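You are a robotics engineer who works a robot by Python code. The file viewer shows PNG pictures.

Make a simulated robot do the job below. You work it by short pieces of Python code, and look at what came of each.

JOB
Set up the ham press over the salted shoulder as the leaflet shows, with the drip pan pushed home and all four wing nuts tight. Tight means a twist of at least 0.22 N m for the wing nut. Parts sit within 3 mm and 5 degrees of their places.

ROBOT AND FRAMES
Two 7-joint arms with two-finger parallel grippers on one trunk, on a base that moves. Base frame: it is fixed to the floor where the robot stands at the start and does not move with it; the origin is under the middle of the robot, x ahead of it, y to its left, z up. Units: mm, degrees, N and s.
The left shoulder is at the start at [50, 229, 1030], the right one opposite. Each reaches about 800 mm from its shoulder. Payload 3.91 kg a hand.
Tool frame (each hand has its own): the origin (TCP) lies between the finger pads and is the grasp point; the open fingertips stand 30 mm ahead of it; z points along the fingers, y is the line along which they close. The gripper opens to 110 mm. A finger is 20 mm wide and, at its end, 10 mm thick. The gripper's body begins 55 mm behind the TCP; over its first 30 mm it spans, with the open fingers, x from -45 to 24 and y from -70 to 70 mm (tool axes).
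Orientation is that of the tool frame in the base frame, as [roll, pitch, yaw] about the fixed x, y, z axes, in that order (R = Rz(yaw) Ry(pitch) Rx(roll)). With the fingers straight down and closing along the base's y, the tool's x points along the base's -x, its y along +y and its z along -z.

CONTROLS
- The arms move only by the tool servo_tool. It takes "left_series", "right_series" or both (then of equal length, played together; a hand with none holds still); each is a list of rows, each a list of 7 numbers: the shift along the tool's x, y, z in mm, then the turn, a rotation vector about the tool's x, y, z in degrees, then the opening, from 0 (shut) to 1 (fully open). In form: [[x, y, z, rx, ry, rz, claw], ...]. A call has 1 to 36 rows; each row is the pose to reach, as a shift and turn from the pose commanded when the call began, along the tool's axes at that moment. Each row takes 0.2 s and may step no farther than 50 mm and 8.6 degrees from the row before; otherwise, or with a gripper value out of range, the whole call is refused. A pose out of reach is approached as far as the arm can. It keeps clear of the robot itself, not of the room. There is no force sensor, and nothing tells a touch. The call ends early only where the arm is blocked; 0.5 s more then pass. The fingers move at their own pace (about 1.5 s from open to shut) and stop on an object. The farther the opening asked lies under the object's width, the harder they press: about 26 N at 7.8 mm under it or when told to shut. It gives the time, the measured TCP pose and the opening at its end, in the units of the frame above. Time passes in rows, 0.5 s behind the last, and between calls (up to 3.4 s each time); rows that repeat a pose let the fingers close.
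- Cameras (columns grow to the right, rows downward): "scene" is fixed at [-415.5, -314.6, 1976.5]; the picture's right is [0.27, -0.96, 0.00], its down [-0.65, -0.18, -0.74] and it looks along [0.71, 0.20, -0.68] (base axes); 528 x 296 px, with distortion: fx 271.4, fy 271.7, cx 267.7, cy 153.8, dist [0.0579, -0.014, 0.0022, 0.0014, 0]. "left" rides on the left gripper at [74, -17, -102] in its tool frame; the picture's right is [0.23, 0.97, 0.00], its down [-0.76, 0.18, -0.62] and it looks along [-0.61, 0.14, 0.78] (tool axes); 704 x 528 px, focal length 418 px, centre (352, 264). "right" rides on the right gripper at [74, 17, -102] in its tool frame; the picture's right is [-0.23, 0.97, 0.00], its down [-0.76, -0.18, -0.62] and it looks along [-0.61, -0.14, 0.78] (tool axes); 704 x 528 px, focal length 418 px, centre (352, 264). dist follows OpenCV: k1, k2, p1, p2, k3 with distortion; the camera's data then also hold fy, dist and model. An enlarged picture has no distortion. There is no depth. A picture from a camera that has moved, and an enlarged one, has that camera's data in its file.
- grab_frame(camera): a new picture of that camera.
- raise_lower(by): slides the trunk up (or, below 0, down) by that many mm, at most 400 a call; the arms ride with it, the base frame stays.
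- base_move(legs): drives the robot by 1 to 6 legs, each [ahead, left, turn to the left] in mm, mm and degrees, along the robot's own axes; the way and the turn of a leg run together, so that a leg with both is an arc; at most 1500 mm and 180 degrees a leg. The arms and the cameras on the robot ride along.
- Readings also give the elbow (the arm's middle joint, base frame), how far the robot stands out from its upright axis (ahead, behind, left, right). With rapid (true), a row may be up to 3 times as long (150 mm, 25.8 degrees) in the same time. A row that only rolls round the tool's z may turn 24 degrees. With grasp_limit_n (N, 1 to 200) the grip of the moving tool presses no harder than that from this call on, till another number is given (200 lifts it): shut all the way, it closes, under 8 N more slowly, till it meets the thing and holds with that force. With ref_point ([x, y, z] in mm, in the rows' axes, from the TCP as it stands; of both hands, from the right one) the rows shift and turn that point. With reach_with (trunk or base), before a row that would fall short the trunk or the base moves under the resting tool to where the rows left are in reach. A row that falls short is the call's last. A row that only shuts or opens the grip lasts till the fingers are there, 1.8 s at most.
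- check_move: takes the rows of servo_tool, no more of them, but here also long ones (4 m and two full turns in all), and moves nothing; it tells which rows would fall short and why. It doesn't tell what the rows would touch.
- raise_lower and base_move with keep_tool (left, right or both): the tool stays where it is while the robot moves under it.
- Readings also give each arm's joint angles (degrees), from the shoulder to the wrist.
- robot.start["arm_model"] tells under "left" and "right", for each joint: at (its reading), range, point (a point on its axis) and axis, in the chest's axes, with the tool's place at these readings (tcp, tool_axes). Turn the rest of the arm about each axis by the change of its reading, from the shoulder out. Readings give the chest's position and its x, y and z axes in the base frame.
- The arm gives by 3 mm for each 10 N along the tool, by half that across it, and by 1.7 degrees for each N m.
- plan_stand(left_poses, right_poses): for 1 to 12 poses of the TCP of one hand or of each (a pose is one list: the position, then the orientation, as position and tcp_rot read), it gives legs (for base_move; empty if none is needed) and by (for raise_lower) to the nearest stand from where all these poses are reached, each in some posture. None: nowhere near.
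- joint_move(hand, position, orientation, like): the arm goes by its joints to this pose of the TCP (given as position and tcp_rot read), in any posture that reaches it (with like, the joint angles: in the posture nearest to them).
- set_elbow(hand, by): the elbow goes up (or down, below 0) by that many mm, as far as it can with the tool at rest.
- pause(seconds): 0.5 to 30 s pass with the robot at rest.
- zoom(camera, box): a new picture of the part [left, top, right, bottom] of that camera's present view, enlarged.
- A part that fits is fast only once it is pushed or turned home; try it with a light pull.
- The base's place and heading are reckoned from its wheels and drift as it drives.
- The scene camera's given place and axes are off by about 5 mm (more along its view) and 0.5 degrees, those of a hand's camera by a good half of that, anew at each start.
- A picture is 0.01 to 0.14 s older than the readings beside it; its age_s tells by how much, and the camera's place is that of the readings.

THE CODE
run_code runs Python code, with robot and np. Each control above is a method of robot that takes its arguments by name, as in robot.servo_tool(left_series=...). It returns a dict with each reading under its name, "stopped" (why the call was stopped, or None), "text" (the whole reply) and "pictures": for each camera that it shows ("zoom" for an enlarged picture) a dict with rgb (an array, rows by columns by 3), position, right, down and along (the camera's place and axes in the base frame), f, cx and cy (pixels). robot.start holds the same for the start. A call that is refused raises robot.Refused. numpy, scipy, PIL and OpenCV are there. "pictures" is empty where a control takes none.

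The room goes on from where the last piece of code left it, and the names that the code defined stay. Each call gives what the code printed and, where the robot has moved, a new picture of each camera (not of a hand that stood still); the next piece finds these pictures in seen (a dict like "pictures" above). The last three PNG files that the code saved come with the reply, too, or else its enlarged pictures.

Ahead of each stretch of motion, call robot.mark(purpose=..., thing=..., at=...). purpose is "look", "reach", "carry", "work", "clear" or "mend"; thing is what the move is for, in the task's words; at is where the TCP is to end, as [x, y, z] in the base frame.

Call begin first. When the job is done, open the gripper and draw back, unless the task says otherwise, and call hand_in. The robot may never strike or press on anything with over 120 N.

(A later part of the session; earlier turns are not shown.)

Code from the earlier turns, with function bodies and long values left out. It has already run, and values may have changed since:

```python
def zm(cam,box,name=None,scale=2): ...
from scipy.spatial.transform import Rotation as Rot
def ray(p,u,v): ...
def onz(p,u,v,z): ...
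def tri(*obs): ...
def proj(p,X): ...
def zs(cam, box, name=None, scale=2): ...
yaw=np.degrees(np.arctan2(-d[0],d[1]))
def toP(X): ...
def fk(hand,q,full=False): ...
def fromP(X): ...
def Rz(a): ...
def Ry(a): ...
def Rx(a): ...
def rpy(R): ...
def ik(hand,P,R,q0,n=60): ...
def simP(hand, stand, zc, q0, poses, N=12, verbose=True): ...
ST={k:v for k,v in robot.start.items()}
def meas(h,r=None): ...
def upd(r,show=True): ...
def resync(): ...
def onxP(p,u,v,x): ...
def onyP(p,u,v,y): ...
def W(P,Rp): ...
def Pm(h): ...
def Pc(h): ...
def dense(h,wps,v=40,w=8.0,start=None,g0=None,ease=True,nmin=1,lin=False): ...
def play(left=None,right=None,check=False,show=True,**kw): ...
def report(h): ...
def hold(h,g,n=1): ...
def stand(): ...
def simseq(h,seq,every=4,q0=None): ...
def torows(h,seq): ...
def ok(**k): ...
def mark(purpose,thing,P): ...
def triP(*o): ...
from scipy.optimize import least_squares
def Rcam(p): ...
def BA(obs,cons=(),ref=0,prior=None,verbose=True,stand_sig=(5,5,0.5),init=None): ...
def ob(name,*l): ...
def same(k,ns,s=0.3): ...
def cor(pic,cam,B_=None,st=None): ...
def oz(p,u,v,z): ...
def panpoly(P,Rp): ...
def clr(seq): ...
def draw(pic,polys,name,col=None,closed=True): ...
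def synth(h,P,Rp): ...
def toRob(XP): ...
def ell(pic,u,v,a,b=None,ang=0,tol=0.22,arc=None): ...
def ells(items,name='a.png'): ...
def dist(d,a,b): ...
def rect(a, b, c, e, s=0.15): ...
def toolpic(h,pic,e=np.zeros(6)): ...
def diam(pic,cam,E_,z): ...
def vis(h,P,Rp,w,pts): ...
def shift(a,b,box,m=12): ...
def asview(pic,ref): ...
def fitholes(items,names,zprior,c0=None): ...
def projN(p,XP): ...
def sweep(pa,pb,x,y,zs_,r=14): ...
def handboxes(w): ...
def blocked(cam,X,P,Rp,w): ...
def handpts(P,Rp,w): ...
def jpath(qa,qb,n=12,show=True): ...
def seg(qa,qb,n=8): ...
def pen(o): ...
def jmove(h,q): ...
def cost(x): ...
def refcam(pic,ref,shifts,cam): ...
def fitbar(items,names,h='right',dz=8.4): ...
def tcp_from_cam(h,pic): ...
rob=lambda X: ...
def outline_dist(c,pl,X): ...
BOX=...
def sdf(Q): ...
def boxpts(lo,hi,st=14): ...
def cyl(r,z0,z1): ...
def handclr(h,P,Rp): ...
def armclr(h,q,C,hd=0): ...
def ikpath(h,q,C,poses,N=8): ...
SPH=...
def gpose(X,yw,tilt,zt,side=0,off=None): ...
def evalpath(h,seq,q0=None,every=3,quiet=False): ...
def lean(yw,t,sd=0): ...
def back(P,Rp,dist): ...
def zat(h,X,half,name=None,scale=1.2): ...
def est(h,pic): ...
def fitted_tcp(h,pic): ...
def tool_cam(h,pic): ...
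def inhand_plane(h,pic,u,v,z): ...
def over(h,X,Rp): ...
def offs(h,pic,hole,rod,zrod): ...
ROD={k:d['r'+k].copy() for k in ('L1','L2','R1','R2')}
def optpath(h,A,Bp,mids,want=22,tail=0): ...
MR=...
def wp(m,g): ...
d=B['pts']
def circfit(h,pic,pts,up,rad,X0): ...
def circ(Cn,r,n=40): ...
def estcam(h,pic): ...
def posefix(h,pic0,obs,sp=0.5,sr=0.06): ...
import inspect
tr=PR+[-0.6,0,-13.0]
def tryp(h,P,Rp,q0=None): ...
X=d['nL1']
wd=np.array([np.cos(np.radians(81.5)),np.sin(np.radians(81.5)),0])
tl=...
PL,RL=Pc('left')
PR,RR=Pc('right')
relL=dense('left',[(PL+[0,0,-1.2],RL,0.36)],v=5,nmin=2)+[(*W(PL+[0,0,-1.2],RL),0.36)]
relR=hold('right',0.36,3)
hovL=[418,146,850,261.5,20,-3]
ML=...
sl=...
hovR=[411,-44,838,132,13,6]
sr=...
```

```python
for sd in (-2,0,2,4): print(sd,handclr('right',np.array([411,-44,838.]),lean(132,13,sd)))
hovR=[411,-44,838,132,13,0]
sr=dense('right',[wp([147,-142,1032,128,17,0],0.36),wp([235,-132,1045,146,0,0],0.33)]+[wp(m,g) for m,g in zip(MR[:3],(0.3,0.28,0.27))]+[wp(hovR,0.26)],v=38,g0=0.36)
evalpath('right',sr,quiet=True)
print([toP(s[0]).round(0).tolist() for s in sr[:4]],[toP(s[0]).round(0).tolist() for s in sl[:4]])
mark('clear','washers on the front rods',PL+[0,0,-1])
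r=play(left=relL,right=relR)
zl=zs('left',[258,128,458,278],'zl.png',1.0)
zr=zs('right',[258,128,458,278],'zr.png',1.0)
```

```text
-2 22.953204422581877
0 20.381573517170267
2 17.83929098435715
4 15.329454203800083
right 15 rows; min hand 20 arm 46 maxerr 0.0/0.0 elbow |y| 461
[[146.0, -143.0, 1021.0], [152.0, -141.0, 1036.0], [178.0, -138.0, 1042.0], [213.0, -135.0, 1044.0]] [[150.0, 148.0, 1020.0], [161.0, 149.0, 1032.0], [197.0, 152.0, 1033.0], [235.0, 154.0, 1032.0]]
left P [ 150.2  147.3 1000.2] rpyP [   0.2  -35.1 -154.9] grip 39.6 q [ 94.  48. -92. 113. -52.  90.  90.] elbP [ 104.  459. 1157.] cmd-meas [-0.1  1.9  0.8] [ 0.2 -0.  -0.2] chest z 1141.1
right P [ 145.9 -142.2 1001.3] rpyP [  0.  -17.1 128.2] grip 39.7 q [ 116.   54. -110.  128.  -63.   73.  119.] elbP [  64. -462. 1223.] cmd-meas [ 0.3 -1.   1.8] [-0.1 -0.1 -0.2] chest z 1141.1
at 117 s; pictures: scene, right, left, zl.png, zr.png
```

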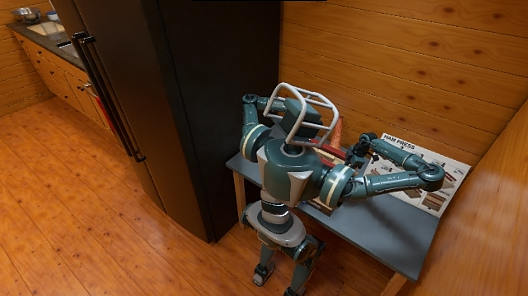

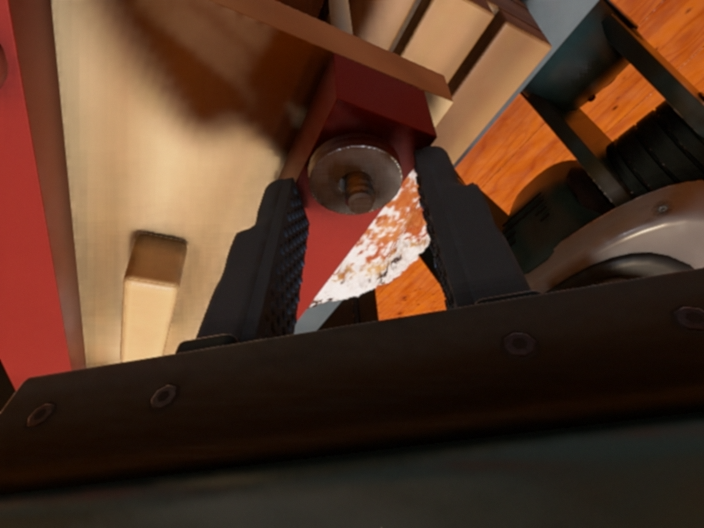

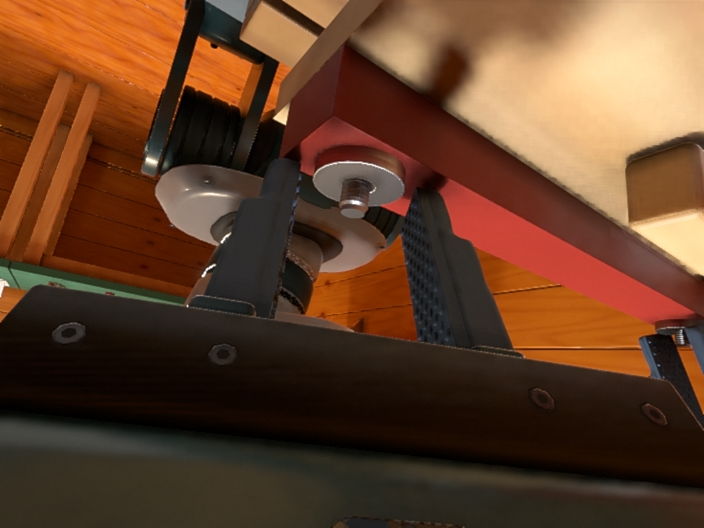

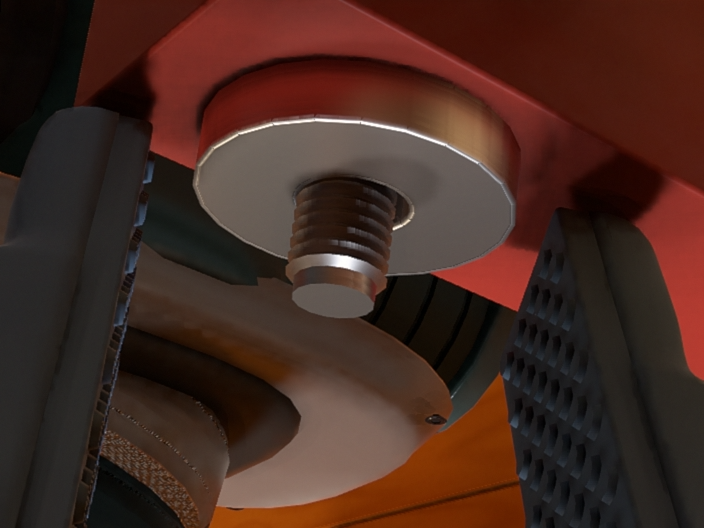

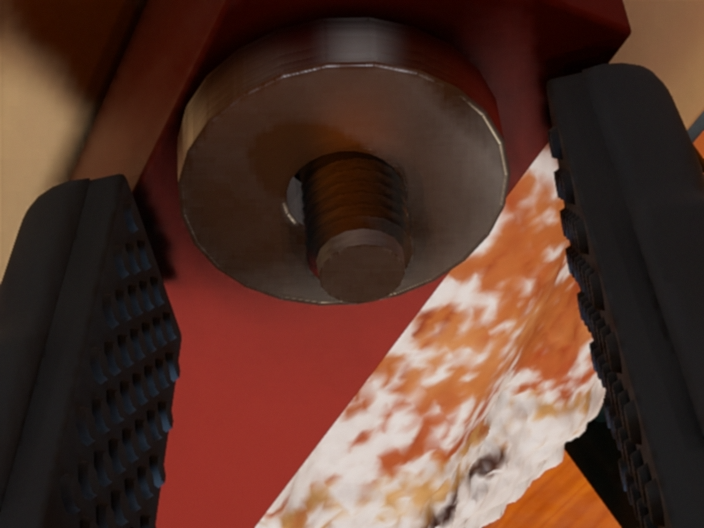

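```python
print('L1',oz(cor(zl,'left'),333,301,984.8),'R1',oz(cor(zr,'right'),362,273,984.8))
mark('reach','wing nuts',hovL[:3])
r=play(left=sl,right=sr)
picL=r['pictures'].get('left') or robot.grab_frame(camera='left')['pictures']['left']
picR=r['pictures'].get('right') or robot.grab_frame(camera='right')['pictures']['right']
zl=zat('left',d['nL1'],70,'zl.png',1.4)
zr=zat('right',d['nR2'],70,'zr.png',1.4)
```

```text
L1 [141.2 143.3 984.8] R1 [ 143.7 -139.3  984.8]
left P [417.6 146.2 847.8] rpyP [  3.  -19.8 -99.6] grip 22.4 q [  83.   26. -101.   60.  -70.   64.  109.] elbP [ 167.  361. 1107.] cmd-meas [ 0.4 -0.2  2.2] [-0.2 -0.1  0.1] chest z 1143.7
right P [412.3 -43.  836.1] rpyP [  0.  -13.1 132.3] grip 28.5 q [  83.    4. -106.   39.  -68.   77.   79.] elbP [ 195. -224. 1100.] cmd-meas [-1.3 -1.   1.9] [-0.1 -0.1 -0.3] chest z 1143.7
at 121 s; pictures: scene, right, left, zl.png, zr.png
```

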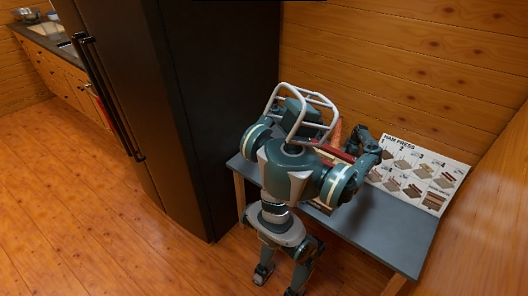

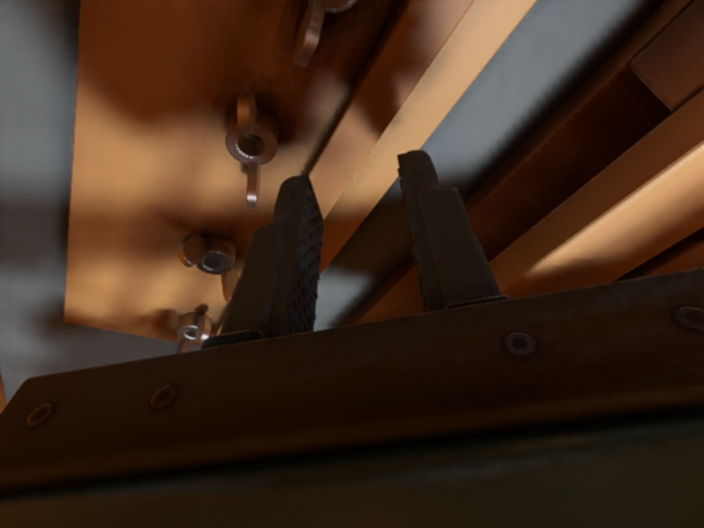

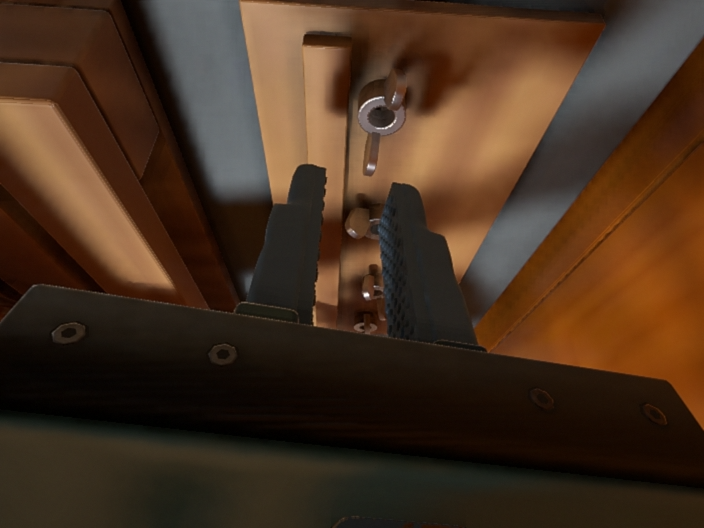

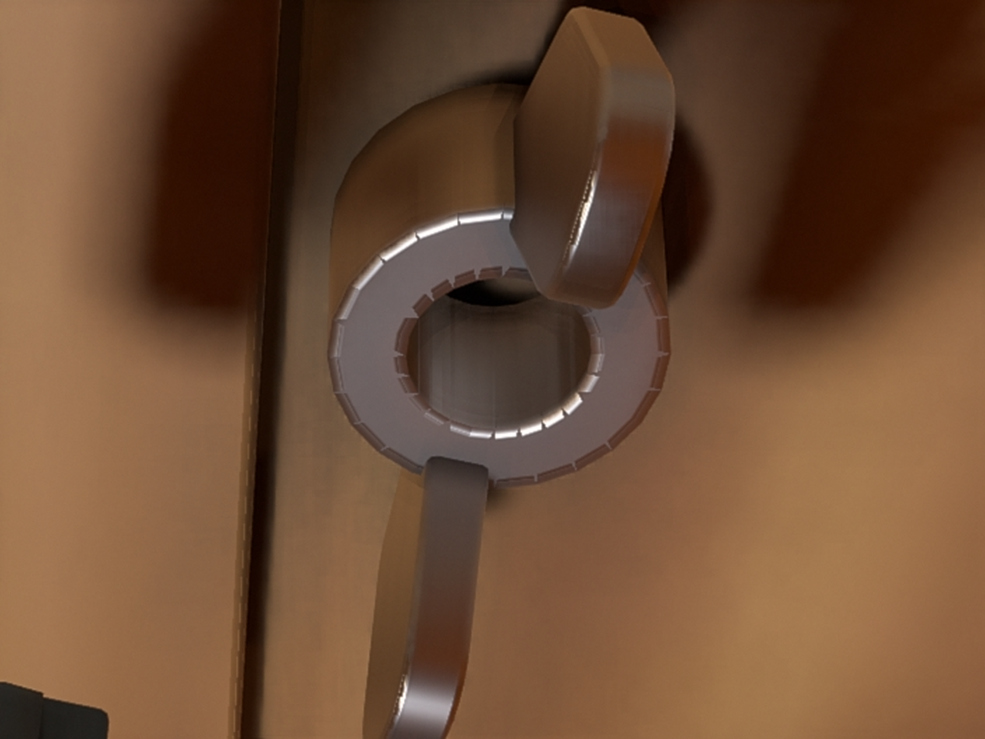

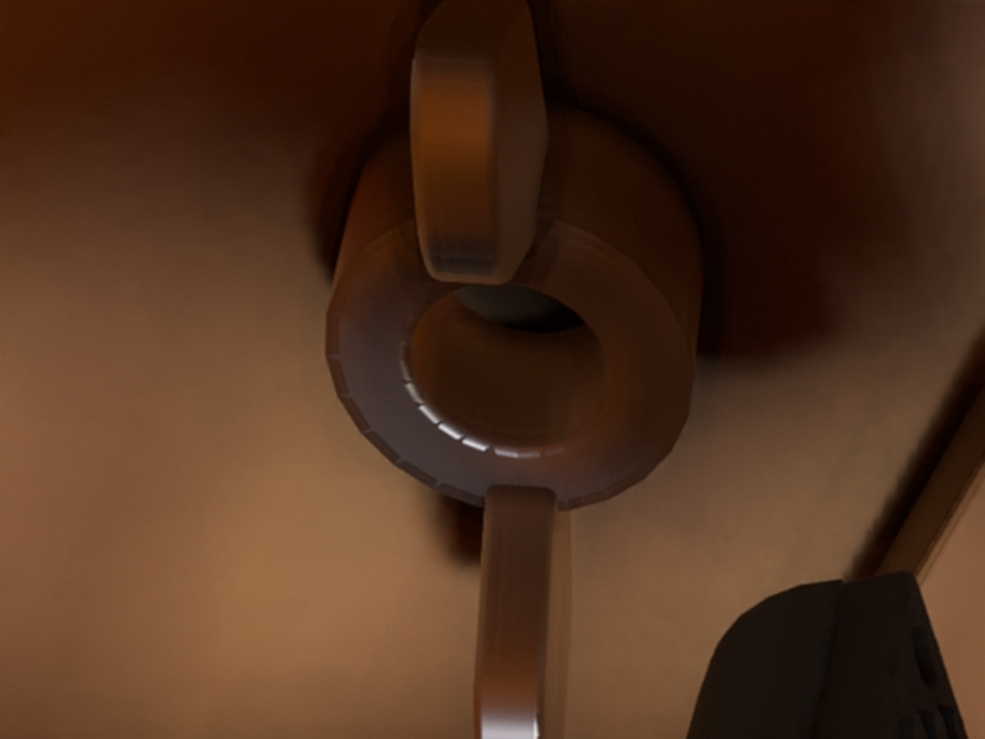

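```python
cl=cor(zl,'left');cr=cor(zr,'right')
print('nL1',oz(cl,500,350,778.5),'nR2',oz(cr,511,366,778.5))
print('dia',np.linalg.norm(oz(cl,328,350,778.5)-oz(cl,670,345,778.5)),np.linalg.norm(oz(cr,326,345,778.5)-oz(cr,696,385,778.5)))
print('hole',np.linalg.norm(oz(cl,408,350,778.5)-oz(cl,592,350,778.5)))
print('strip top edge',oz(cl,262,350,775),oz(cl,245,700,775),'strip foot',oz(cl,278,350,766.5),oz(cl,262,700,766.5))
print('L wings',oz(cl,425,705,792),oz(cl,590,295,792),'R wings',oz(cr,508,720,792),oz(cr,465,275,792))
zl2=zat('left',d['nL1']+[0,0,3],110,'zl.png',1.4)
zr2=zat('right',d['nR2']+[0,0,3],110,'zr.png',1.4)
zr3=zs('right',[160,210,280,300],'zr3.png',1.2)
```

```text
nL1 [427.3 137.1 778.5] nR2 [442.  -17.5 778.5]
dia 19.80788917698332 20.063743539328513
hole 10.672216468133552
strip top edge [413.5 133.1 775. ] [414. 104. 775.] strip foot [414.7 126.2 766.5] [415.4  95.4 766.5]
L wings [424.5 121.9 792. ] [429.9 151.9 792. ] R wings [436.4  -4.7 792. ] [447.7 -31.2 792. ]
at 121 s; pictures: zl.png, zr.png, zr3.png
```

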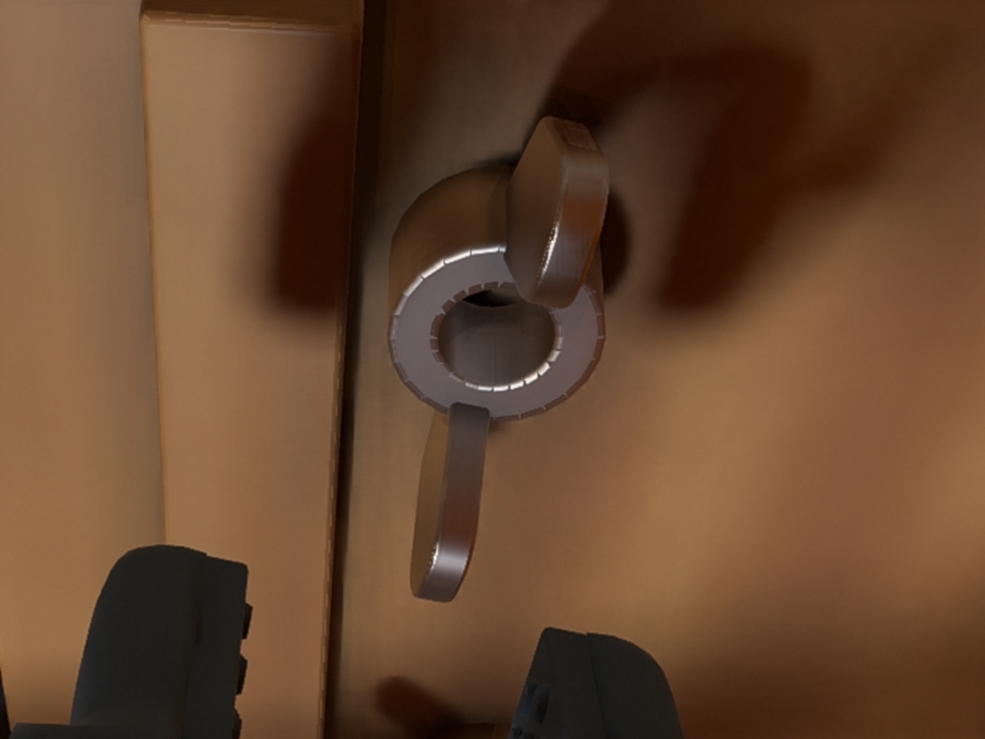

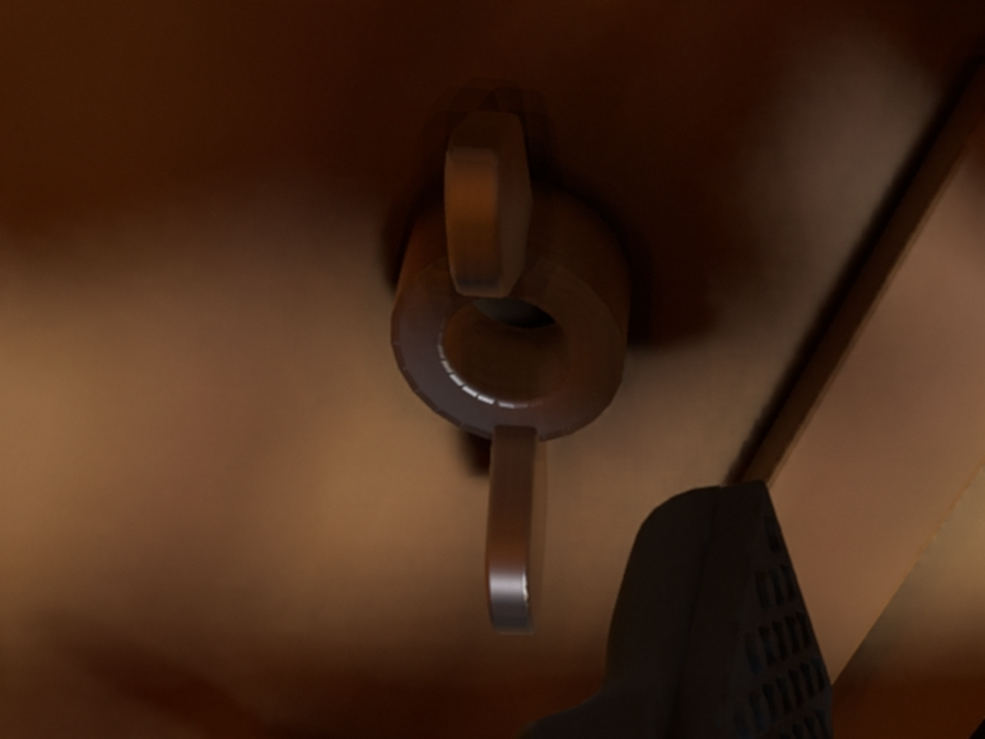

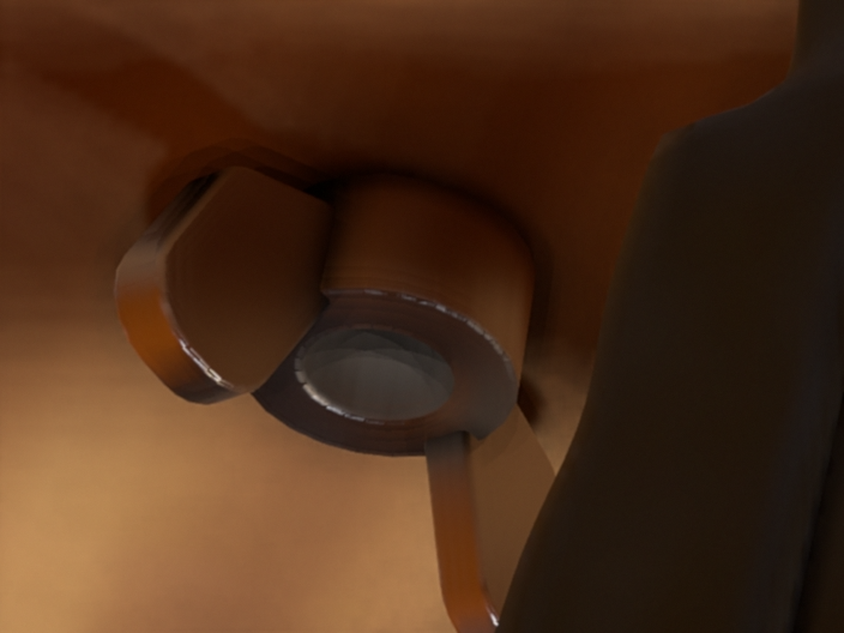

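```python
c3=cor(zr3,'right')
Xc=oz(c3,376,375,778.5);print('nL2',Xc)
def rayP(c,u,v):
    a=oz(c,u,v,700.);b=oz(c,u,v,800.);return a,b-a
for ang in (142,):
    w_=np.array([np.cos(np.radians(ang)),np.sin(np.radians(ang)),0]);n_=np.array([-w_[1],w_[0],0])
    for u,v in [(240,168),(333,207),(322,290),(328,305),(255,390),(235,392),(200,365),(170,315),(163,275),(172,240)]:
        a,dv=rayP(c3,u,v);t=((Xc+2*n_-a)@n_)/(dv@n_);Q=a+t*dv;print(u,v,'r %.1f z %.1f'%((Q-Xc)@w_,Q[2]))
print('hub foot',oz(c3,405,176,766.5),np.linalg.norm((oz(c3,405,176,766.5)-Xc)[:2]))
cl2=cor(zl2,'left');Xl=oz(cl2,497,335,778.5);print(Xl)
w_=np.array([np.cos(np.radians(80)),np.sin(np.radians(80)),0]);n_=np.array([-w_[1],w_[0],0])
for u,v in [(546,117),(510,180),(505,255),(535,300),(560,200),(565,155)]:
    a,dv=rayP(cl2,u,v);t=((Xl+2*n_-a)@n_)/(dv@n_);Q=a+t*dv;print(u,v,'r %.1f z %.1f'%((Q-Xl)@w_,Q[2]))
```

```text
nL2 [435.6  60.8 778.5]
240 168 r -18.9 z 774.3
333 207 r -9.7 z 770.4
322 290 r -9.0 z 777.9
328 305 r -8.1 z 778.7
255 390 r -13.1 z 790.0
235 392 r -14.7 z 791.4
200 365 r -18.2 z 791.6
170 315 r -21.7 z 789.9
163 275 r -23.1 z 787.5
172 240 r -23.1 z 784.4
hub foot [437.6  52.1 766.5] 8.90807779410667
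[427.2 137.1 778.5]
546 117 r 20.3 z 776.3
510 180 r 10.7 z 771.4
505 255 r 8.8 z 779.2
535 300 r 16.1 z 794.0
560 200 r 22.6 z 790.2
565 155 r 24.1 z 786.7
at 121 s; pictures: none, as the robot has not moved
```

```python
d['nL1']=np.array([427.3,137.1,778.5]);d['nR2']=np.array([442.0,-17.5,778.5]);d['nL2']=np.array([435.8,60.5,778.5])
for tl in (8,12,16):
  for sd in (0,3,5,8):
    P,Rp=gpose(d['nR2'],113,tl,768.8,sd,off=3)
    print(tl,sd,P.round(1),tryp('right',P,Rp))
wd=np.array([np.cos(np.radians(80)),np.sin(np.radians(80)),0])
for tl in (18,20,22):
  for sd in (0,-2):
    Rp=lean(260,tl,sd);P=np.r_[(d['nL1']-12*wd)[:2],777.8]-Rp@[10,0,30]
    print(tl,sd,P.round(1),tryp('left',P,Rp))
```

```text
8 0 [442.5 -18.6 799.9] hand 12 arm 16 err 8.7/0.5 q [78.0, -7.0, -109.0, 21.0, -69.0, 72.0, 92.0] elb [182.0, -164.0, 1074.0]
8 3 [441.  -19.2 800.4] hand 13 arm 15 err 0.0/0.0 q [78.0, -5.0, -108.0, 25.0, -71.0, 69.0, 94.0] elb [184.0, -174.0, 1076.0]
8 5 [440.1 -19.6 800.7] hand 12 arm 17 err 0.0/0.0 q [79.0, -1.0, -109.0, 32.0, -72.0, 65.0, 98.0] elb [187.0, -193.0, 1081.0]
8 8 [438.6 -20.2 801. ] hand 11 arm 19 err 0.0/0.0 q [81.0, 2.0, -110.0, 40.0, -74.0, 60.0, 102.0] elb [190.0, -214.0, 1087.0]
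12 0 [443.3 -20.5 800.2] hand 25 arm 11 err 9.0/0.5 q [77.0, -7.0, -105.0, 17.0, -68.0, 74.0, 88.0] elb [180.0, -162.0, 1069.0]
12 3 [441.8 -21.2 800.7] hand 26 arm 12 err 0.0/0.0 q [77.0, -5.0, -106.0, 22.0, -68.0, 70.0, 90.0] elb [183.0, -174.0, 1071.0]
12 5 [440.9 -21.6 801. ] hand 25 arm 14 err 0.0/0.0 q [78.0, -1.0, -106.0, 30.0, -70.0, 66.0, 93.0] elb [186.0, -196.0, 1076.0]
12 8 [439.5 -22.2 801.3] hand 25 arm 17 err 0.0/0.0 q [79.0, 3.0, -107.0, 39.0, -71.0, 61.0, 97.0] elb [189.0, -218.0, 1081.0]
16 0 [444.1 -22.5 800.4] hand 25 arm 9 err 11.9/0.7 q [76.0, -6.0, -103.0, 17.0, -66.0, 74.0, 86.0] elb [181.0, -170.0, 1067.0]
16 3 [442.7 -23.1 800.9] hand 22 arm 8 err 0.0/0.0 q [76.0, -6.0, -103.0, 16.0, -66.0, 71.0, 84.0] elb [180.0, -167.0, 1066.0]
16 5 [441.7 -23.5 801.1] hand 20 arm 11 err 0.0/0.0 q [77.0, -1.0, -104.0, 27.0, -67.0, 67.0, 89.0] elb [185.0, -196.0, 1071.0]
16 8 [440.3 -24.1 801.5] hand 17 arm 15 err 0.0/0.0 q [78.0, 4.0, -104.0, 36.0, -68.0, 62.0, 92.0] elb [187.0, -221.0, 1075.0]
18 0 [425.2 125.  809.4] hand 15 arm 36 err 0.0/0.0 q [79.0, 17.0, -102.0, 47.0, -69.0, 67.0, 104.0] elb [179.0, 310.0, 1082.0]
18 -2 [424.1 125.2 809.4] hand 18 arm 40 err 0.0/0.0 q [79.0, 19.0, -102.0, 51.0, -70.0, 64.0, 105.0] elb [177.0, 320.0, 1084.0]
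20 0 [425.4 126.1 809.4] hand 20 arm 41 err 0.0/0.0 q [78.0, 17.0, -101.0, 46.0, -68.0, 67.0, 102.0] elb [178.0, 313.0, 1079.0]
20 -2 [424.3 126.3 809.4] hand 23 arm 45 err 0.0/0.0 q [79.0, 19.0, -101.0, 50.0, -69.0, 64.0, 103.0] elb [175.0, 323.0, 1081.0]
22 0 [425.6 127.2 809.4] hand 26 arm 47 err 0.0/0.0 q [78.0, 18.0, -100.0, 45.0, -66.0, 67.0, 100.0] elb [177.0, 315.0, 1076.0]
22 -2 [424.5 127.4 809.3] hand 29 arm 51 err 0.0/0.0 q [78.0, 20.0, -100.0, 49.0, -67.0, 64.0, 101.0] elb [174.0, 325.0, 1078.0]
at 121 s; pictures: none, as the robot has not moved
```

```python
cr2=cor(zr2,'right')
print('foot',oz(cr2,728,478,766.5),oz(cr2,985,75,766.5),'top',oz(cr2,768,482,775),oz(cr2,985,135,775))
PgR,RgR=gpose(d['nR2'],113,12,768.8,5,off=3)
for op in (24,26):
    for s in (-1,1):
        print(op,s,[(PgR+RgR@[a,s*(op/2+t),30]).round(1).tolist() for a in (-10,10) for t in (0,10)])
print(Pm('right')[0],tcp_from_cam('right',zr2)[0],Pm('left')[0],tcp_from_cam('left',zl2)[0])
```

```text
foot [415.6  -4.3 766.5] [413.8 -53.4 766.5] top [414.6 -12.  775. ] [413.9 -52.6 775. ]
24 -1 [[447.8, -1.2, 774.9], [457.0, 2.7, 775.7], [455.8, -19.1, 770.7], [465.0, -15.2, 771.6]]
24 1 [[425.8, -10.6, 772.8], [416.6, -14.5, 771.9], [433.8, -28.4, 768.6], [424.6, -32.3, 767.8]]
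26 -1 [[448.7, -0.8, 774.9], [457.9, 3.1, 775.8], [456.7, -18.7, 770.8], [465.9, -14.8, 771.7]]
26 1 [[424.9, -10.9, 772.7], [415.7, -14.8, 771.8], [432.9, -28.8, 768.5], [423.7, -32.7, 767.7]]
[412.3 -43.  836.1] [412.3 -42.8 837.4] [417.6 146.2 847.8] [416.9 144.1 848.1]
at 121 s; pictures: none, as the robot has not moved
```

```python
PgR,RgR=gpose(d['nR2'],113,12,769.4,5,off=3)
RgL=lean(260,21,-1);PgL=np.r_[(d['nL1']-12*wd)[:2],777.8]-RgL@[10,0,30]
oR=np.array([-0.9,-1.0,1.0]);oL=np.array([1.0,1.4,1.9])
sr=dense('right',[(PgR+oR+[-3,-2,29],lean(115,12,4),0.23),(PgR+oR+[0,0,12],RgR,0.222)],v=22,w=7)
sl=dense('left',[(PgL+oL+[-1,4,24],RgL,0.17),(PgL+oL+[0,0,9],RgL,0.15)],v=14,w=7,nmin=len(sr))
evalpath('right',sr,every=1);evalpath('left',sl,quiet=True)
if ok(left=sl,right=sr):
    mark('reach','wing nuts',PgL)
    r=play(left=sl,right=sr)
    zl=zat('left',d['nL1']+[0,-5,3],110,'zl.png',1.3)
    zr=zat('right',d['nR2']+[0,0,3],110,'zr.png',1.3)
```

```text
0 [417. -39. 838.] [  83.    4. -106.   38.  -68.   75.   82.] err 0/0 elb [ 192. -221. 1100.] hand 22 arm 44
1 [428. -31. 836.] [  83.    2. -106.   36.  -68.   73.   86.] err 0/0 elb [ 191. -213. 1098.] hand 25 arm 42
2 [435. -26. 833.] [  82.    2. -106.   36.  -69.   70.   92.] err 0/0 elb [ 191. -211. 1097.] hand 26 arm 39
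3 [439. -23. 821.] [  81.    1. -106.   35.  -70.   67.   95.] err 0/0 elb [ 190. -208. 1090.] hand 26 arm 30
4 [440. -23. 815.] [  80.    1. -106.   34.  -70.   66.   95.] err 0/0 elb [ 189. -206. 1086.] hand 27 arm 25
right 5 rows; min hand 22 arm 25 maxerr 0.0/0.0 elbow |y| 221
left 5 rows; min hand 26 arm 49 maxerr 0.0/0.0 elbow |y| 352
5 rows: every row is in reach
left P [425.9 127.8 818.6] rpyP [   1.   -21.4 -100.3] grip 16.8 q [  79.   19. -100.   48.  -68.   66.  102.] elbP [ 178.  321. 1080.] cmd-meas [0.  0.4 1.7] [ 0.4 -0.1 -0. ] chest z 1143.7
right P [440.8 -21.  813. ] rpyP [ -5.2 -12.2 114.2] grip 24.6 q [  80.    1. -106.   33.  -70.   66.   95.] elbP [ 189. -205. 1085.] cmd-meas [-0.8 -1.5  1.6] [-0.3 -0.  -0.1] chest z 1143.7
at 122 s; pictures: scene, right, left, zl.png, zr.png
```

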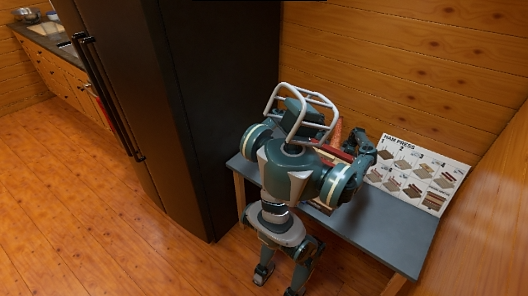

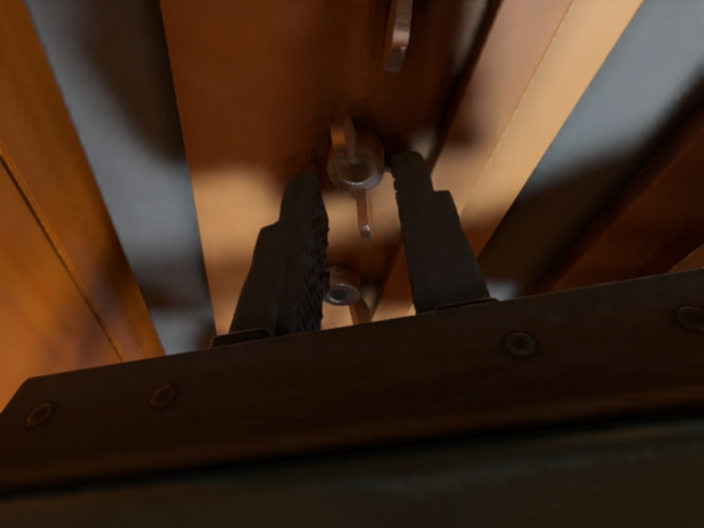

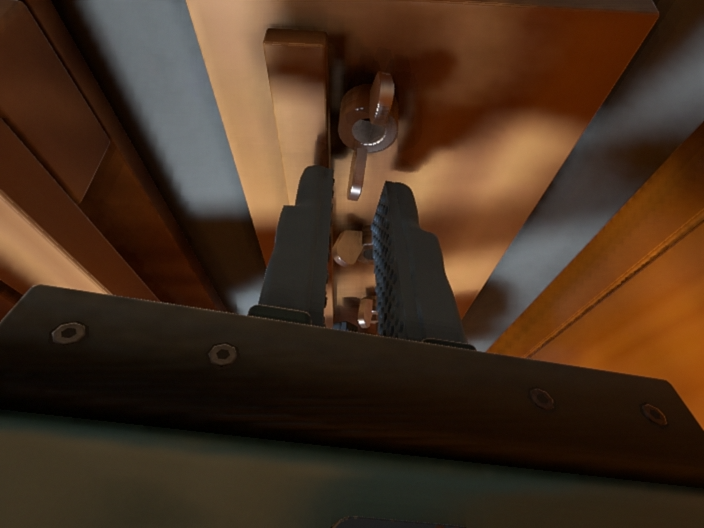

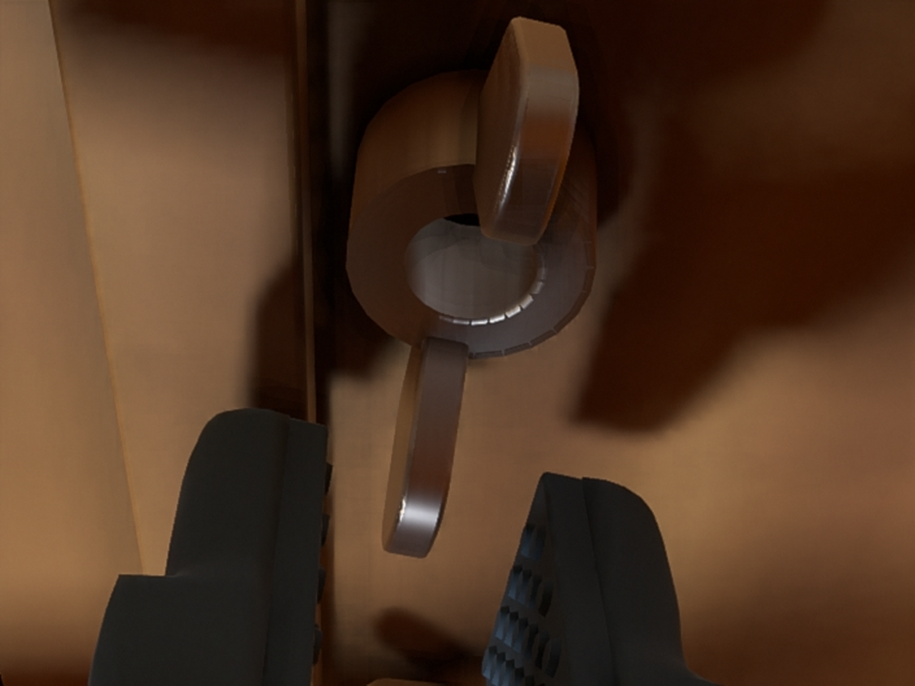

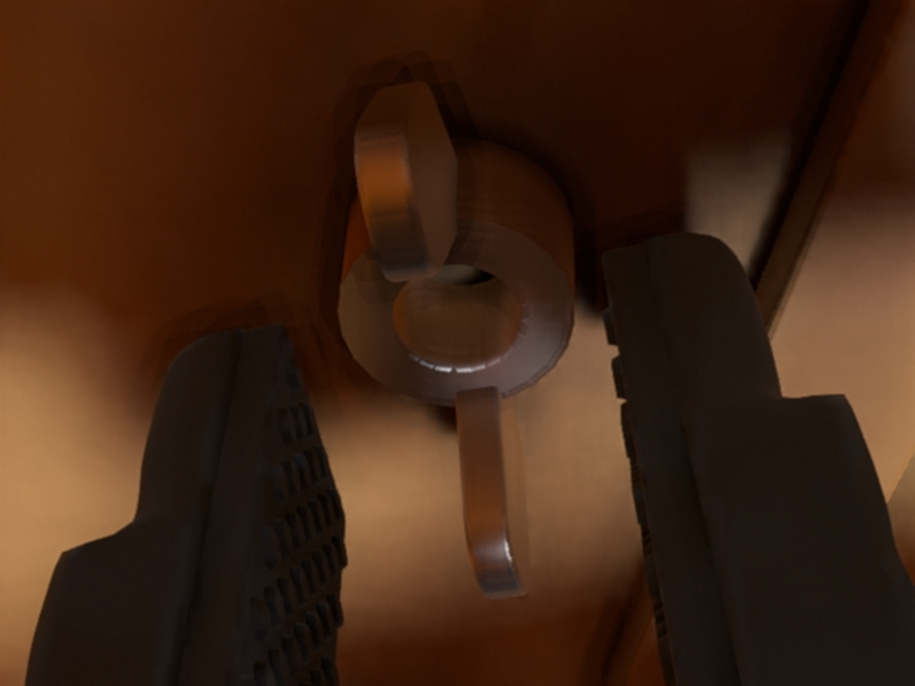

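```python
def intool(h,pic,u,v,z):
    X=oz(cor(pic,h),u,v,z);P,Rp=tcp_from_cam(h,pic);return X,Rp.T@(X-P)
for nm,h,pic,uv in (('L hub','left',zl,(472,262,778.5)),('L near wing top','left',zl,(420,508,792)),('L far wing top','left',zl,(520,236,792)),('R hub','right',zr,(456,312,778.5)),('R wing',"right",zr,(492,555,792)),('R wing2',"right",zr,(404,268,792))):
    print(nm,*intool(h,pic,*uv))
cl=cor(zl,'left');cr=cor(zr,'right')
print('dia',np.linalg.norm(oz(cl,346,262,778.5)-oz(cl,597,262,778.5)),np.linalg.norm(oz(cr,338,305,778.5)-oz(cr,574,318,778.5)))
for h,pic in (('left',zl),('right',zr)): print(h,Pm(h)[0],tcp_from_cam(h,pic)[0],Pc(h)[0])
print(PgL,PgR)
```

```text
L hub [427.3 136.6 778.5] [24.9 -0.7 32.5]
L near wing top [424.6 122.3 792. ] [ 6.5 -0.7 25.1]
L far wing top [430.2 151.2 792. ] [34.  -0.2 14.5]
R hub [442.  -17.5 778.5] [ 5.1  0.3 35.5]
R wing [435.7  -3.1 792. ] [-13.1  -0.7  25.6]
R wing2 [448.1 -31.5 792. ] [17.1 -1.  19.1]
dia 19.984042815399636 19.94079073749932
left [425.9 127.8 818.6] [425.4 125.2 817.8] [425.9 128.2 820.3]
right [440.8 -21.  813. ] [440.3 -20.9 814.1] [440.  -22.6 814.6]
[424.9 126.8 809.4] [440.9 -21.6 801.6]
at 122 s; pictures: none, as the robot has not moved
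```

```python
PL,RL=Pc('left');PR,RR=Pc('right')
tl=PL+[-0.5,0.3,-8.6];tr=PR+[0,0,-12.0]
sl=dense('left',[(tl,RL,0.12)],v=6,nmin=3);sr=dense('right',[(tr,RR,0.222)],v=6,nmin=3)
sl+= [(*sl[-1][:2],g) for g in (0.1,0.0,0.0)];sr+=[(*sr[-1][:2],g) for g in (0.222,0.0,0.0)]
mark('reach','wing nuts',tl)
r=play(left=sl,right=sr)
zl=zs('left',[268,70,468,220],'zl.png',1.3)
zr=zs('right',[258,118,458,268],'zr.png',1.3)
```

```text
left P [423.8 127.3 810.3] rpyP [   1.   -21.4 -100.3] grip 2.8 q [  78.   19. -100.   48.  -68.   66.  102.] elbP [ 174.  320. 1076.] cmd-meas [1.6 1.1 1.4] [ 0.4 -0.1 -0. ] chest z 1143.7
right P [441.9 -21.9 801.3] rpyP [ -5.1 -12.2 114.4] grip 19.2 q [  78.   -1. -106.   30.  -70.   66.   93.] elbP [ 188. -196. 1077.] cmd-meas [-1.9 -0.7  1.3] [-0.2 -0.1 -0.3] chest z 1143.7
at 124 s; pictures: scene, right, left, zl.png, zr.png
```

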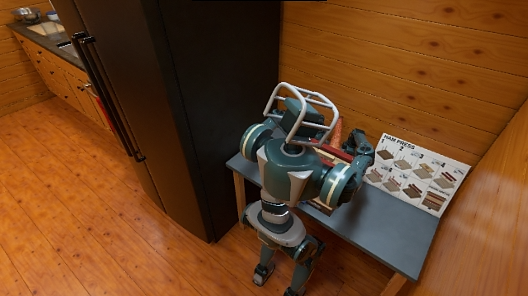

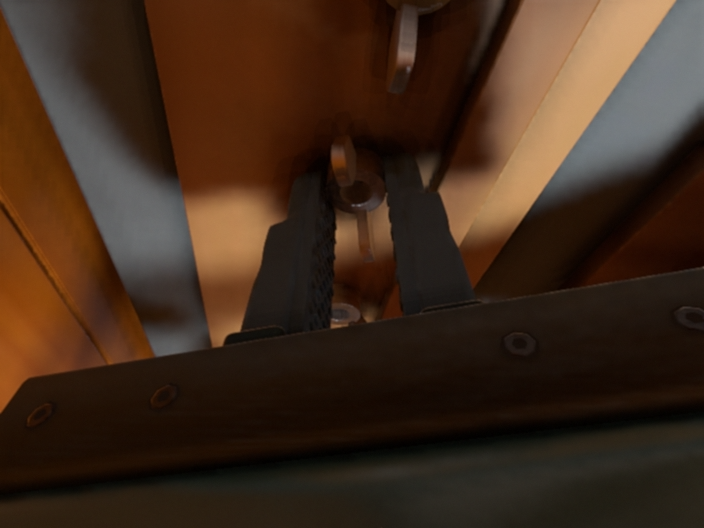

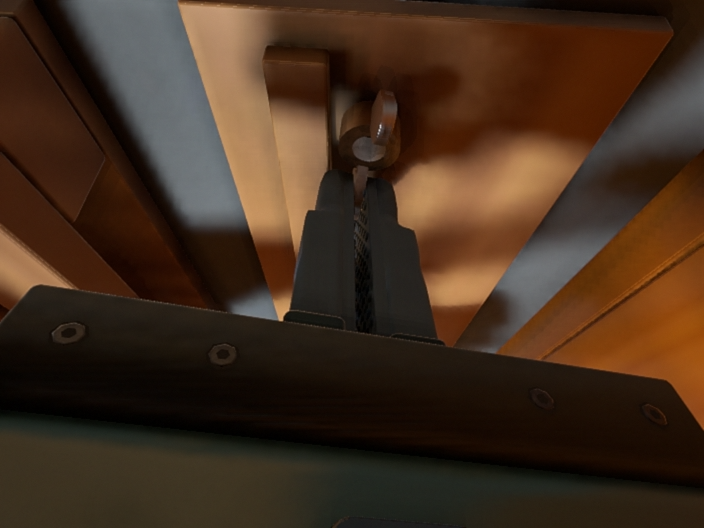

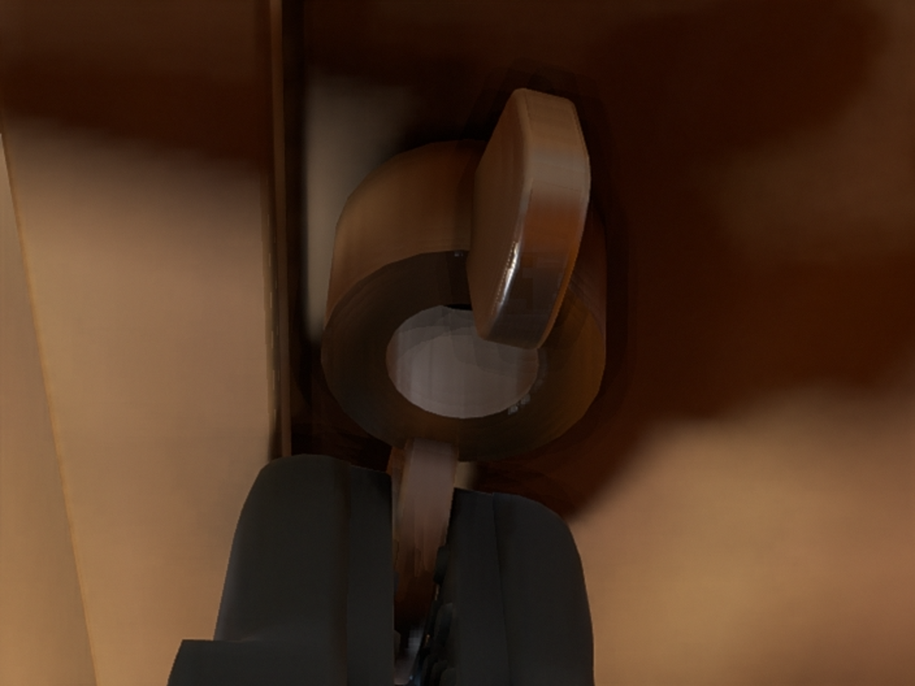

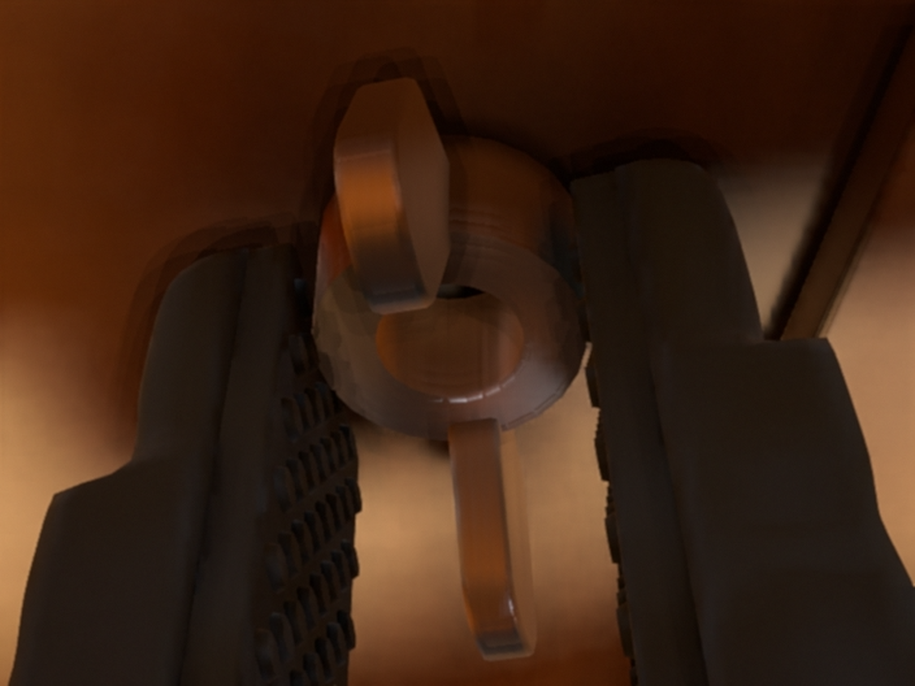

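```python
def nutmodel(c,uvs,zs_,ang):
    Xs=np.array([oz(c,u,v,z) for (u,v),z in zip(uvs,zs_)]);return (Xs-Xs[0])@Rz(ang)
ZS=[778.5,774.5,791.3,778.7,790]
mL=nutmodel(cl,[(472,262),(540,20),(515,243),(447,340),(408,555)],ZS,80)
mR=nutmodel(cr,[(456,312),(403,83),(408,279),(477,388),(502,595)],ZS,293)
print(mL.round(1),mR.round(1))
def nutfit(h,pic,M,uvs,X0,R0,wid=None,sp=1.5,sr=(4,3,4)):
    """nut pose (hub top centre, axes) in P and in the tool frame"""
    c=cor(pic,h)
    def rs(e):
        R_=R0@Rot.from_rotvec(np.radians(e[3:])).as_matrix();X=X0+e[:3]
        out=[(proj(c,fromP(X+R_@m))-np.array(uv))/2.0 for m,uv in zip(M,uvs)]
        if wid: 
            t=np.linspace(0,2*np.pi,60);uu=[proj(c,fromP(X+R_@[10*np.cos(a),10*np.sin(a),0]))[0] for a in t];out.append([(max(uu)-min(uu)-wid)/2.0])
        return np.r_[np.concatenate(out),e[:3]/sp,e[3:]/np.array(sr)]
    s=least_squares(rs,np.zeros(6));R_=R0@Rot.from_rotvec(np.radians(s.x[3:])).as_matrix();X=X0+s.x[:3]
    P,Rp=tcp_from_cam(h,pic)
    print(h,'d',s.x.round(2).tolist(),'res',s.fun[:-6].round(1).tolist(),'\n in tool',(Rp.T@(X-P)).round(2).tolist(),'axis',(Rp.T@R_[:,2]).round(3).tolist(),'wing',(Rp.T@R_[:,0]).round(3).tolist())
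    return Rp.T@(X-P),Rp.T@R_
np.set_printoptions(precision=2,suppress=True)
NH={}
NH['left']=nutfit('left',zl,mL[:4],[(463,357),(547,92),(511,345),(433,441)],np.array([427.3,136.6,778.5]),Rz(80),wid=606-321)
NH['right']=nutfit('right',zr,mR,[(450,340),(388,80),(403,311),(474,421),(505,657)],np.array([442.,-17.5,778.5]),Rz(293),wid=586-313)
zl_g,zr_g=zl,zr
```

```text
[[  0.    0.    0. ]
 [ 19.2  -0.1  -4. ]
 [ 13.7  -0.2  12.8]
 [ -8.5   0.    0.2]
 [-23.2  -0.5  11.5]] [[  0.    0.    0. ]
 [ 19.3   0.1  -4. ]
 [ 13.7   0.2  12.8]
 [ -8.4  -0.1   0.2]
 [-23.1   0.4  11.5]]
left d [-1.06, 0.94, -0.15, -1.62, 0.45, -0.8] res [0.1, -0.1, -0.1, 0.0, 0.1, 0.0, -0.0, 0.1, -0.2] 
 in tool [21.99, 0.05, 25.01] axis [-0.353, -0.011, -0.935] wing [0.935, 0.015, -0.353]
right d [1.5, -0.01, 0.53, 2.02, 0.47, -0.26] res [-0.0, -1.0, 0.4, 0.7, -0.2, -0.1, -0.3, 0.4, 0.3, 0.0, 0.3] 
 in tool [2.44, -0.16, 24.7] axis [-0.203, -0.054, -0.978] wing [0.979, 0.008, -0.204]
at 124 s; pictures: none, as the robot has not moved
```

```python
def nutpose(h,X,yw):
    """TCP pose that puts the held nut upright, hub top centre at X, hand yaw yw"""
    t,Rn=NH[h];Rp=Rz(yw+180)@Rn.T
    return np.array(X,float)-Rp@t,Rp
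def nutclr(h,seq):
    t,Rn=NH[h];pts=np.array([[10*np.cos(a),10*np.sin(a),-12] for a in np.linspace(0,6.28,8)]+[[23,0,8],[-23,0,8],[19,0,-4],[-19,0,-4]])
    return [round(float(sdf(toP(p)+(t+pts@Rn.T)@(Rz(-yaw)@R).T).min())) for p,R,g in seq]
ROD['L1']=np.array([141.3,143.5,984.8]);ROD['R1']=np.array([143.5,-139.8,984.8])
PL,RL=Pc('left');PR,RR=Pc('right')
eL=nutpose('left',ROD['L1']+[0,0,12+9],255);eR=nutpose('right',ROD['R1']+[0,0,12+9],-85)
print(eL[0],eR[0])
wl=[(PL+[0,1,16],RL,0),wp([416,148,862,260,21,-2],0),wp([368,160,950,258,21,-2],0),wp([305,162,1040,256,21,-1],0),wp([225,158,1062,255,21,0],0),(eL[0]+[8,0,12],eL[1],0),(*eL,0)]
wr=[(PR+[0,0,16],RR,0),wp([428,-36,850,124,12,1],0),wp([402,-72,905,146,3,-2],0),wp([366,-93,965,156,-5,-1],0),wp([312,-115,1035,175,-6,0],0),wp([235,-130,1062,222,3,0],0),(eR[0]+[12,0,14],nutpose('right',[0,0,0],-98)[1],0),(*eR,0)]
sr=dense('right',wr,v=36,w=8.2);sl=dense('left',wl,v=36,nmin=len(sr))
qR=evalpath('right',sr,every=2);print(nutclr('right',sr));qL=evalpath('left',sl,every=4);print(nutclr('left',sl))
ok(left=sl,right=sr)
# the first turn about the rods
for h,k,y0,q in (('left','L1',255,qL),('right','R1',-85,qR)):
    s=[(*W(*nutpose(h,ROD[k]+[0,0,9],y0-a)),0) for a in range(0,200,8)];evalpath(h,s,q0=q,every=4)
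```

```text
[ 138.7   132.05 1036.96] [ 144.72 -137.04 1030.43]
1 [434. -29. 839.] [  83.    2. -105.   35.  -69.   72.   89.] err 0/0 elb [ 191. -209. 1099.] hand 25 arm 43
3 [417. -53. 876.] [  89.    7. -107.   47.  -71.   77.   82.] err 0/0 elb [ 194. -239. 1131.] hand 22 arm 77
5 [395. -78. 919.] [  96.   14. -109.   65.  -76.   79.   79.] err 0/0 elb [ 188. -278. 1172.] hand 25 arm 109
7 [358. -97. 976.] [ 106.   23. -109.   84.  -79.   79.   79.] err 0/0 elb [ 167. -326. 1217.] hand 60 arm 150
9 [ 318. -113. 1031.] [ 112.   31. -106.   97.  -77.   82.   70.] err 0/0 elb [ 141. -365. 1243.] hand 95 arm 191
11 [ 287. -121. 1048.] [ 114.   35. -103.  102.  -74.   86.   56.] err 0/0 elb [ 128. -382. 1247.] hand 115 arm 203
13 [ 263. -126. 1058.] [ 114.   37. -101.  105.  -71.   89.   42.] err 0/0 elb [ 122. -391. 1248.] hand 127 arm 194
15 [ 239. -130. 1062.] [114.  38. -99. 109. -69.  92.  29.] err 0/0 elb [ 119. -396. 1246.] hand 130 arm 189
17 [ 207. -133. 1059.] [114.  39. -98. 114. -68.  95.  18.] err 0/0 elb [ 117. -399. 1245.] hand 125 arm 186
19 [ 174. -136. 1052.] [114.  39. -97. 120. -67.  97.   8.] err 0/0 elb [ 117. -400. 1243.] hand 114 arm 185
21 [ 152. -137. 1041.] [113.  38. -96. 125. -68.  98.  -2.] err 0/0 elb [ 121. -396. 1239.] hand 108 arm 189
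23 [ 145. -137. 1030.] [111.  38. -96. 128. -71.  97.  -7.] err 0/0 elb [ 123. -397. 1234.] hand 98 arm 187
right 24 rows; min hand 22 arm 29 maxerr 0.0/0.0 elbow |y| 400
[22, 41, 60, 62, 56, 53, 55, 52, 46, 41, 35, 31, 31, 34, 37, 40, 44, 52, 45, 32, 24, 18, 11, 8]
3 [412. 150. 872.] [  85.   28. -100.   62.  -68.   68.  107.] err 0/0 elb [ 165.  366. 1116.] hand 31 arm 88
7 [373. 160. 942.] [ 93.  37. -99.  78. -68.  72. 115.] err 0/0 elb [ 143.  408. 1154.] hand 44 arm 109
11 [ 333.  162. 1012.] [101.  42. -97.  89. -65.  78. 121.] err 0/0 elb [ 122.  432. 1186.] hand 87 arm 85
15 [ 267.  161. 1055.] [106.  49. -95. 103. -62.  81. 129.] err 0/0 elb [  93.  459. 1204.] hand 124 arm 58
19 [ 189.  147. 1060.] [110.  54. -94. 120. -61.  78. 141.] err 0/0 elb [  69.  478. 1209.] hand 118 arm 39
23 [ 139.  132. 1037.] [109.  56. -95. 132. -64.  73. 150.] err 0/0 elb [  64.  482. 1206.] hand 97 arm 35
left 24 rows; min hand 27 arm 35 maxerr 0.0/0.0 elbow |y| 482
[17, 34, 49, 67, 72, 72, 78, 83, 69, 58, 49, 46, 41, 36, 32, 29, 32, 38, 46, 47, 32, 22, 14, 8]
24 rows: every row is in reach
3 [ 134.  134. 1025.] [105.  52. -95. 128. -61.  78. 125.] err 0/0 elb [  82.  471. 1197.] hand 85 arm 46
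7 [ 130.  139. 1025.] [103.  46. -92. 123. -58.  89.  97.] err 0/0 elb [ 107.  448. 1194.] hand 85 arm 69
11 [ 130.  146. 1025.] [101.  40. -91. 121. -60.  99.  71.] err 0/0 elb [ 128.  423. 1193.] hand 85 arm 94
15 [ 133.  151. 1025.] [100.  35. -89. 122. -65. 107.  45.] err 0/0 elb [ 143.  402. 1192.] hand 85 arm 115
19 [ 138.  155. 1025.] [100.  33. -87. 126. -73. 112.  18.] err 0/0 elb [ 150.  390. 1190.] hand 85 arm 127
23 [ 145.  155. 1025.] [ 99.  33. -85. 132. -82. 112. -10.] err 0/0 elb [ 150.  390. 1187.] hand 85 arm 127
24 [ 146.  154. 1025.] [ 99.  34. -85. 133. -84. 112. -17.] err 0/0 elb [ 149.  393. 1186.] hand 85 arm 124
left 25 rows; min hand 85 arm 34 maxerr 0.0/0.0 elbow |y| 483
3 [ 146. -138. 1018.] [111.  39. -99. 126. -69.  95.  13.] err 0/0 elb [ 122. -400. 1230.] hand 85 arm 176
7 [ 146. -139. 1018.] [ 112.   42. -102.  124.  -65.   91.   40.] err 0/0 elb [ 111. -413. 1232.] hand 86 arm 172
11 [ 146. -141. 1018.] [ 114.   46. -105.  125.  -62.   85.   67.] err 0/0 elb [  94. -431. 1233.] hand 86 arm 154
15 [ 145. -142. 1018.] [ 118.   51. -108.  128.  -63.   78.   96.] err 0/0 elb [  74. -448. 1235.] hand 86 arm 137
19 [ 144. -143. 1018.] [ 122.   54. -111.  133.  -66.   72.  128.] err 0/0 elb [  55. -461. 1240.] hand 86 arm 124
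23 [ 142. -142. 1018.] [ 126.   55. -115.  137.  -72.   68.  164.] err 0/0 elb [  44. -465. 1250.] hand 86 arm 120
24 [ 142. -142. 1018.] [ 136.   52. -125.  138.  -70.   62.  172.] err 0/0 elb [  34. -455. 1282.] hand 86 arm 130
right 25 rows; min hand 84 arm 120 maxerr 0.0/0.0 elbow |y| 465
at 124 s; pictures: scene
```

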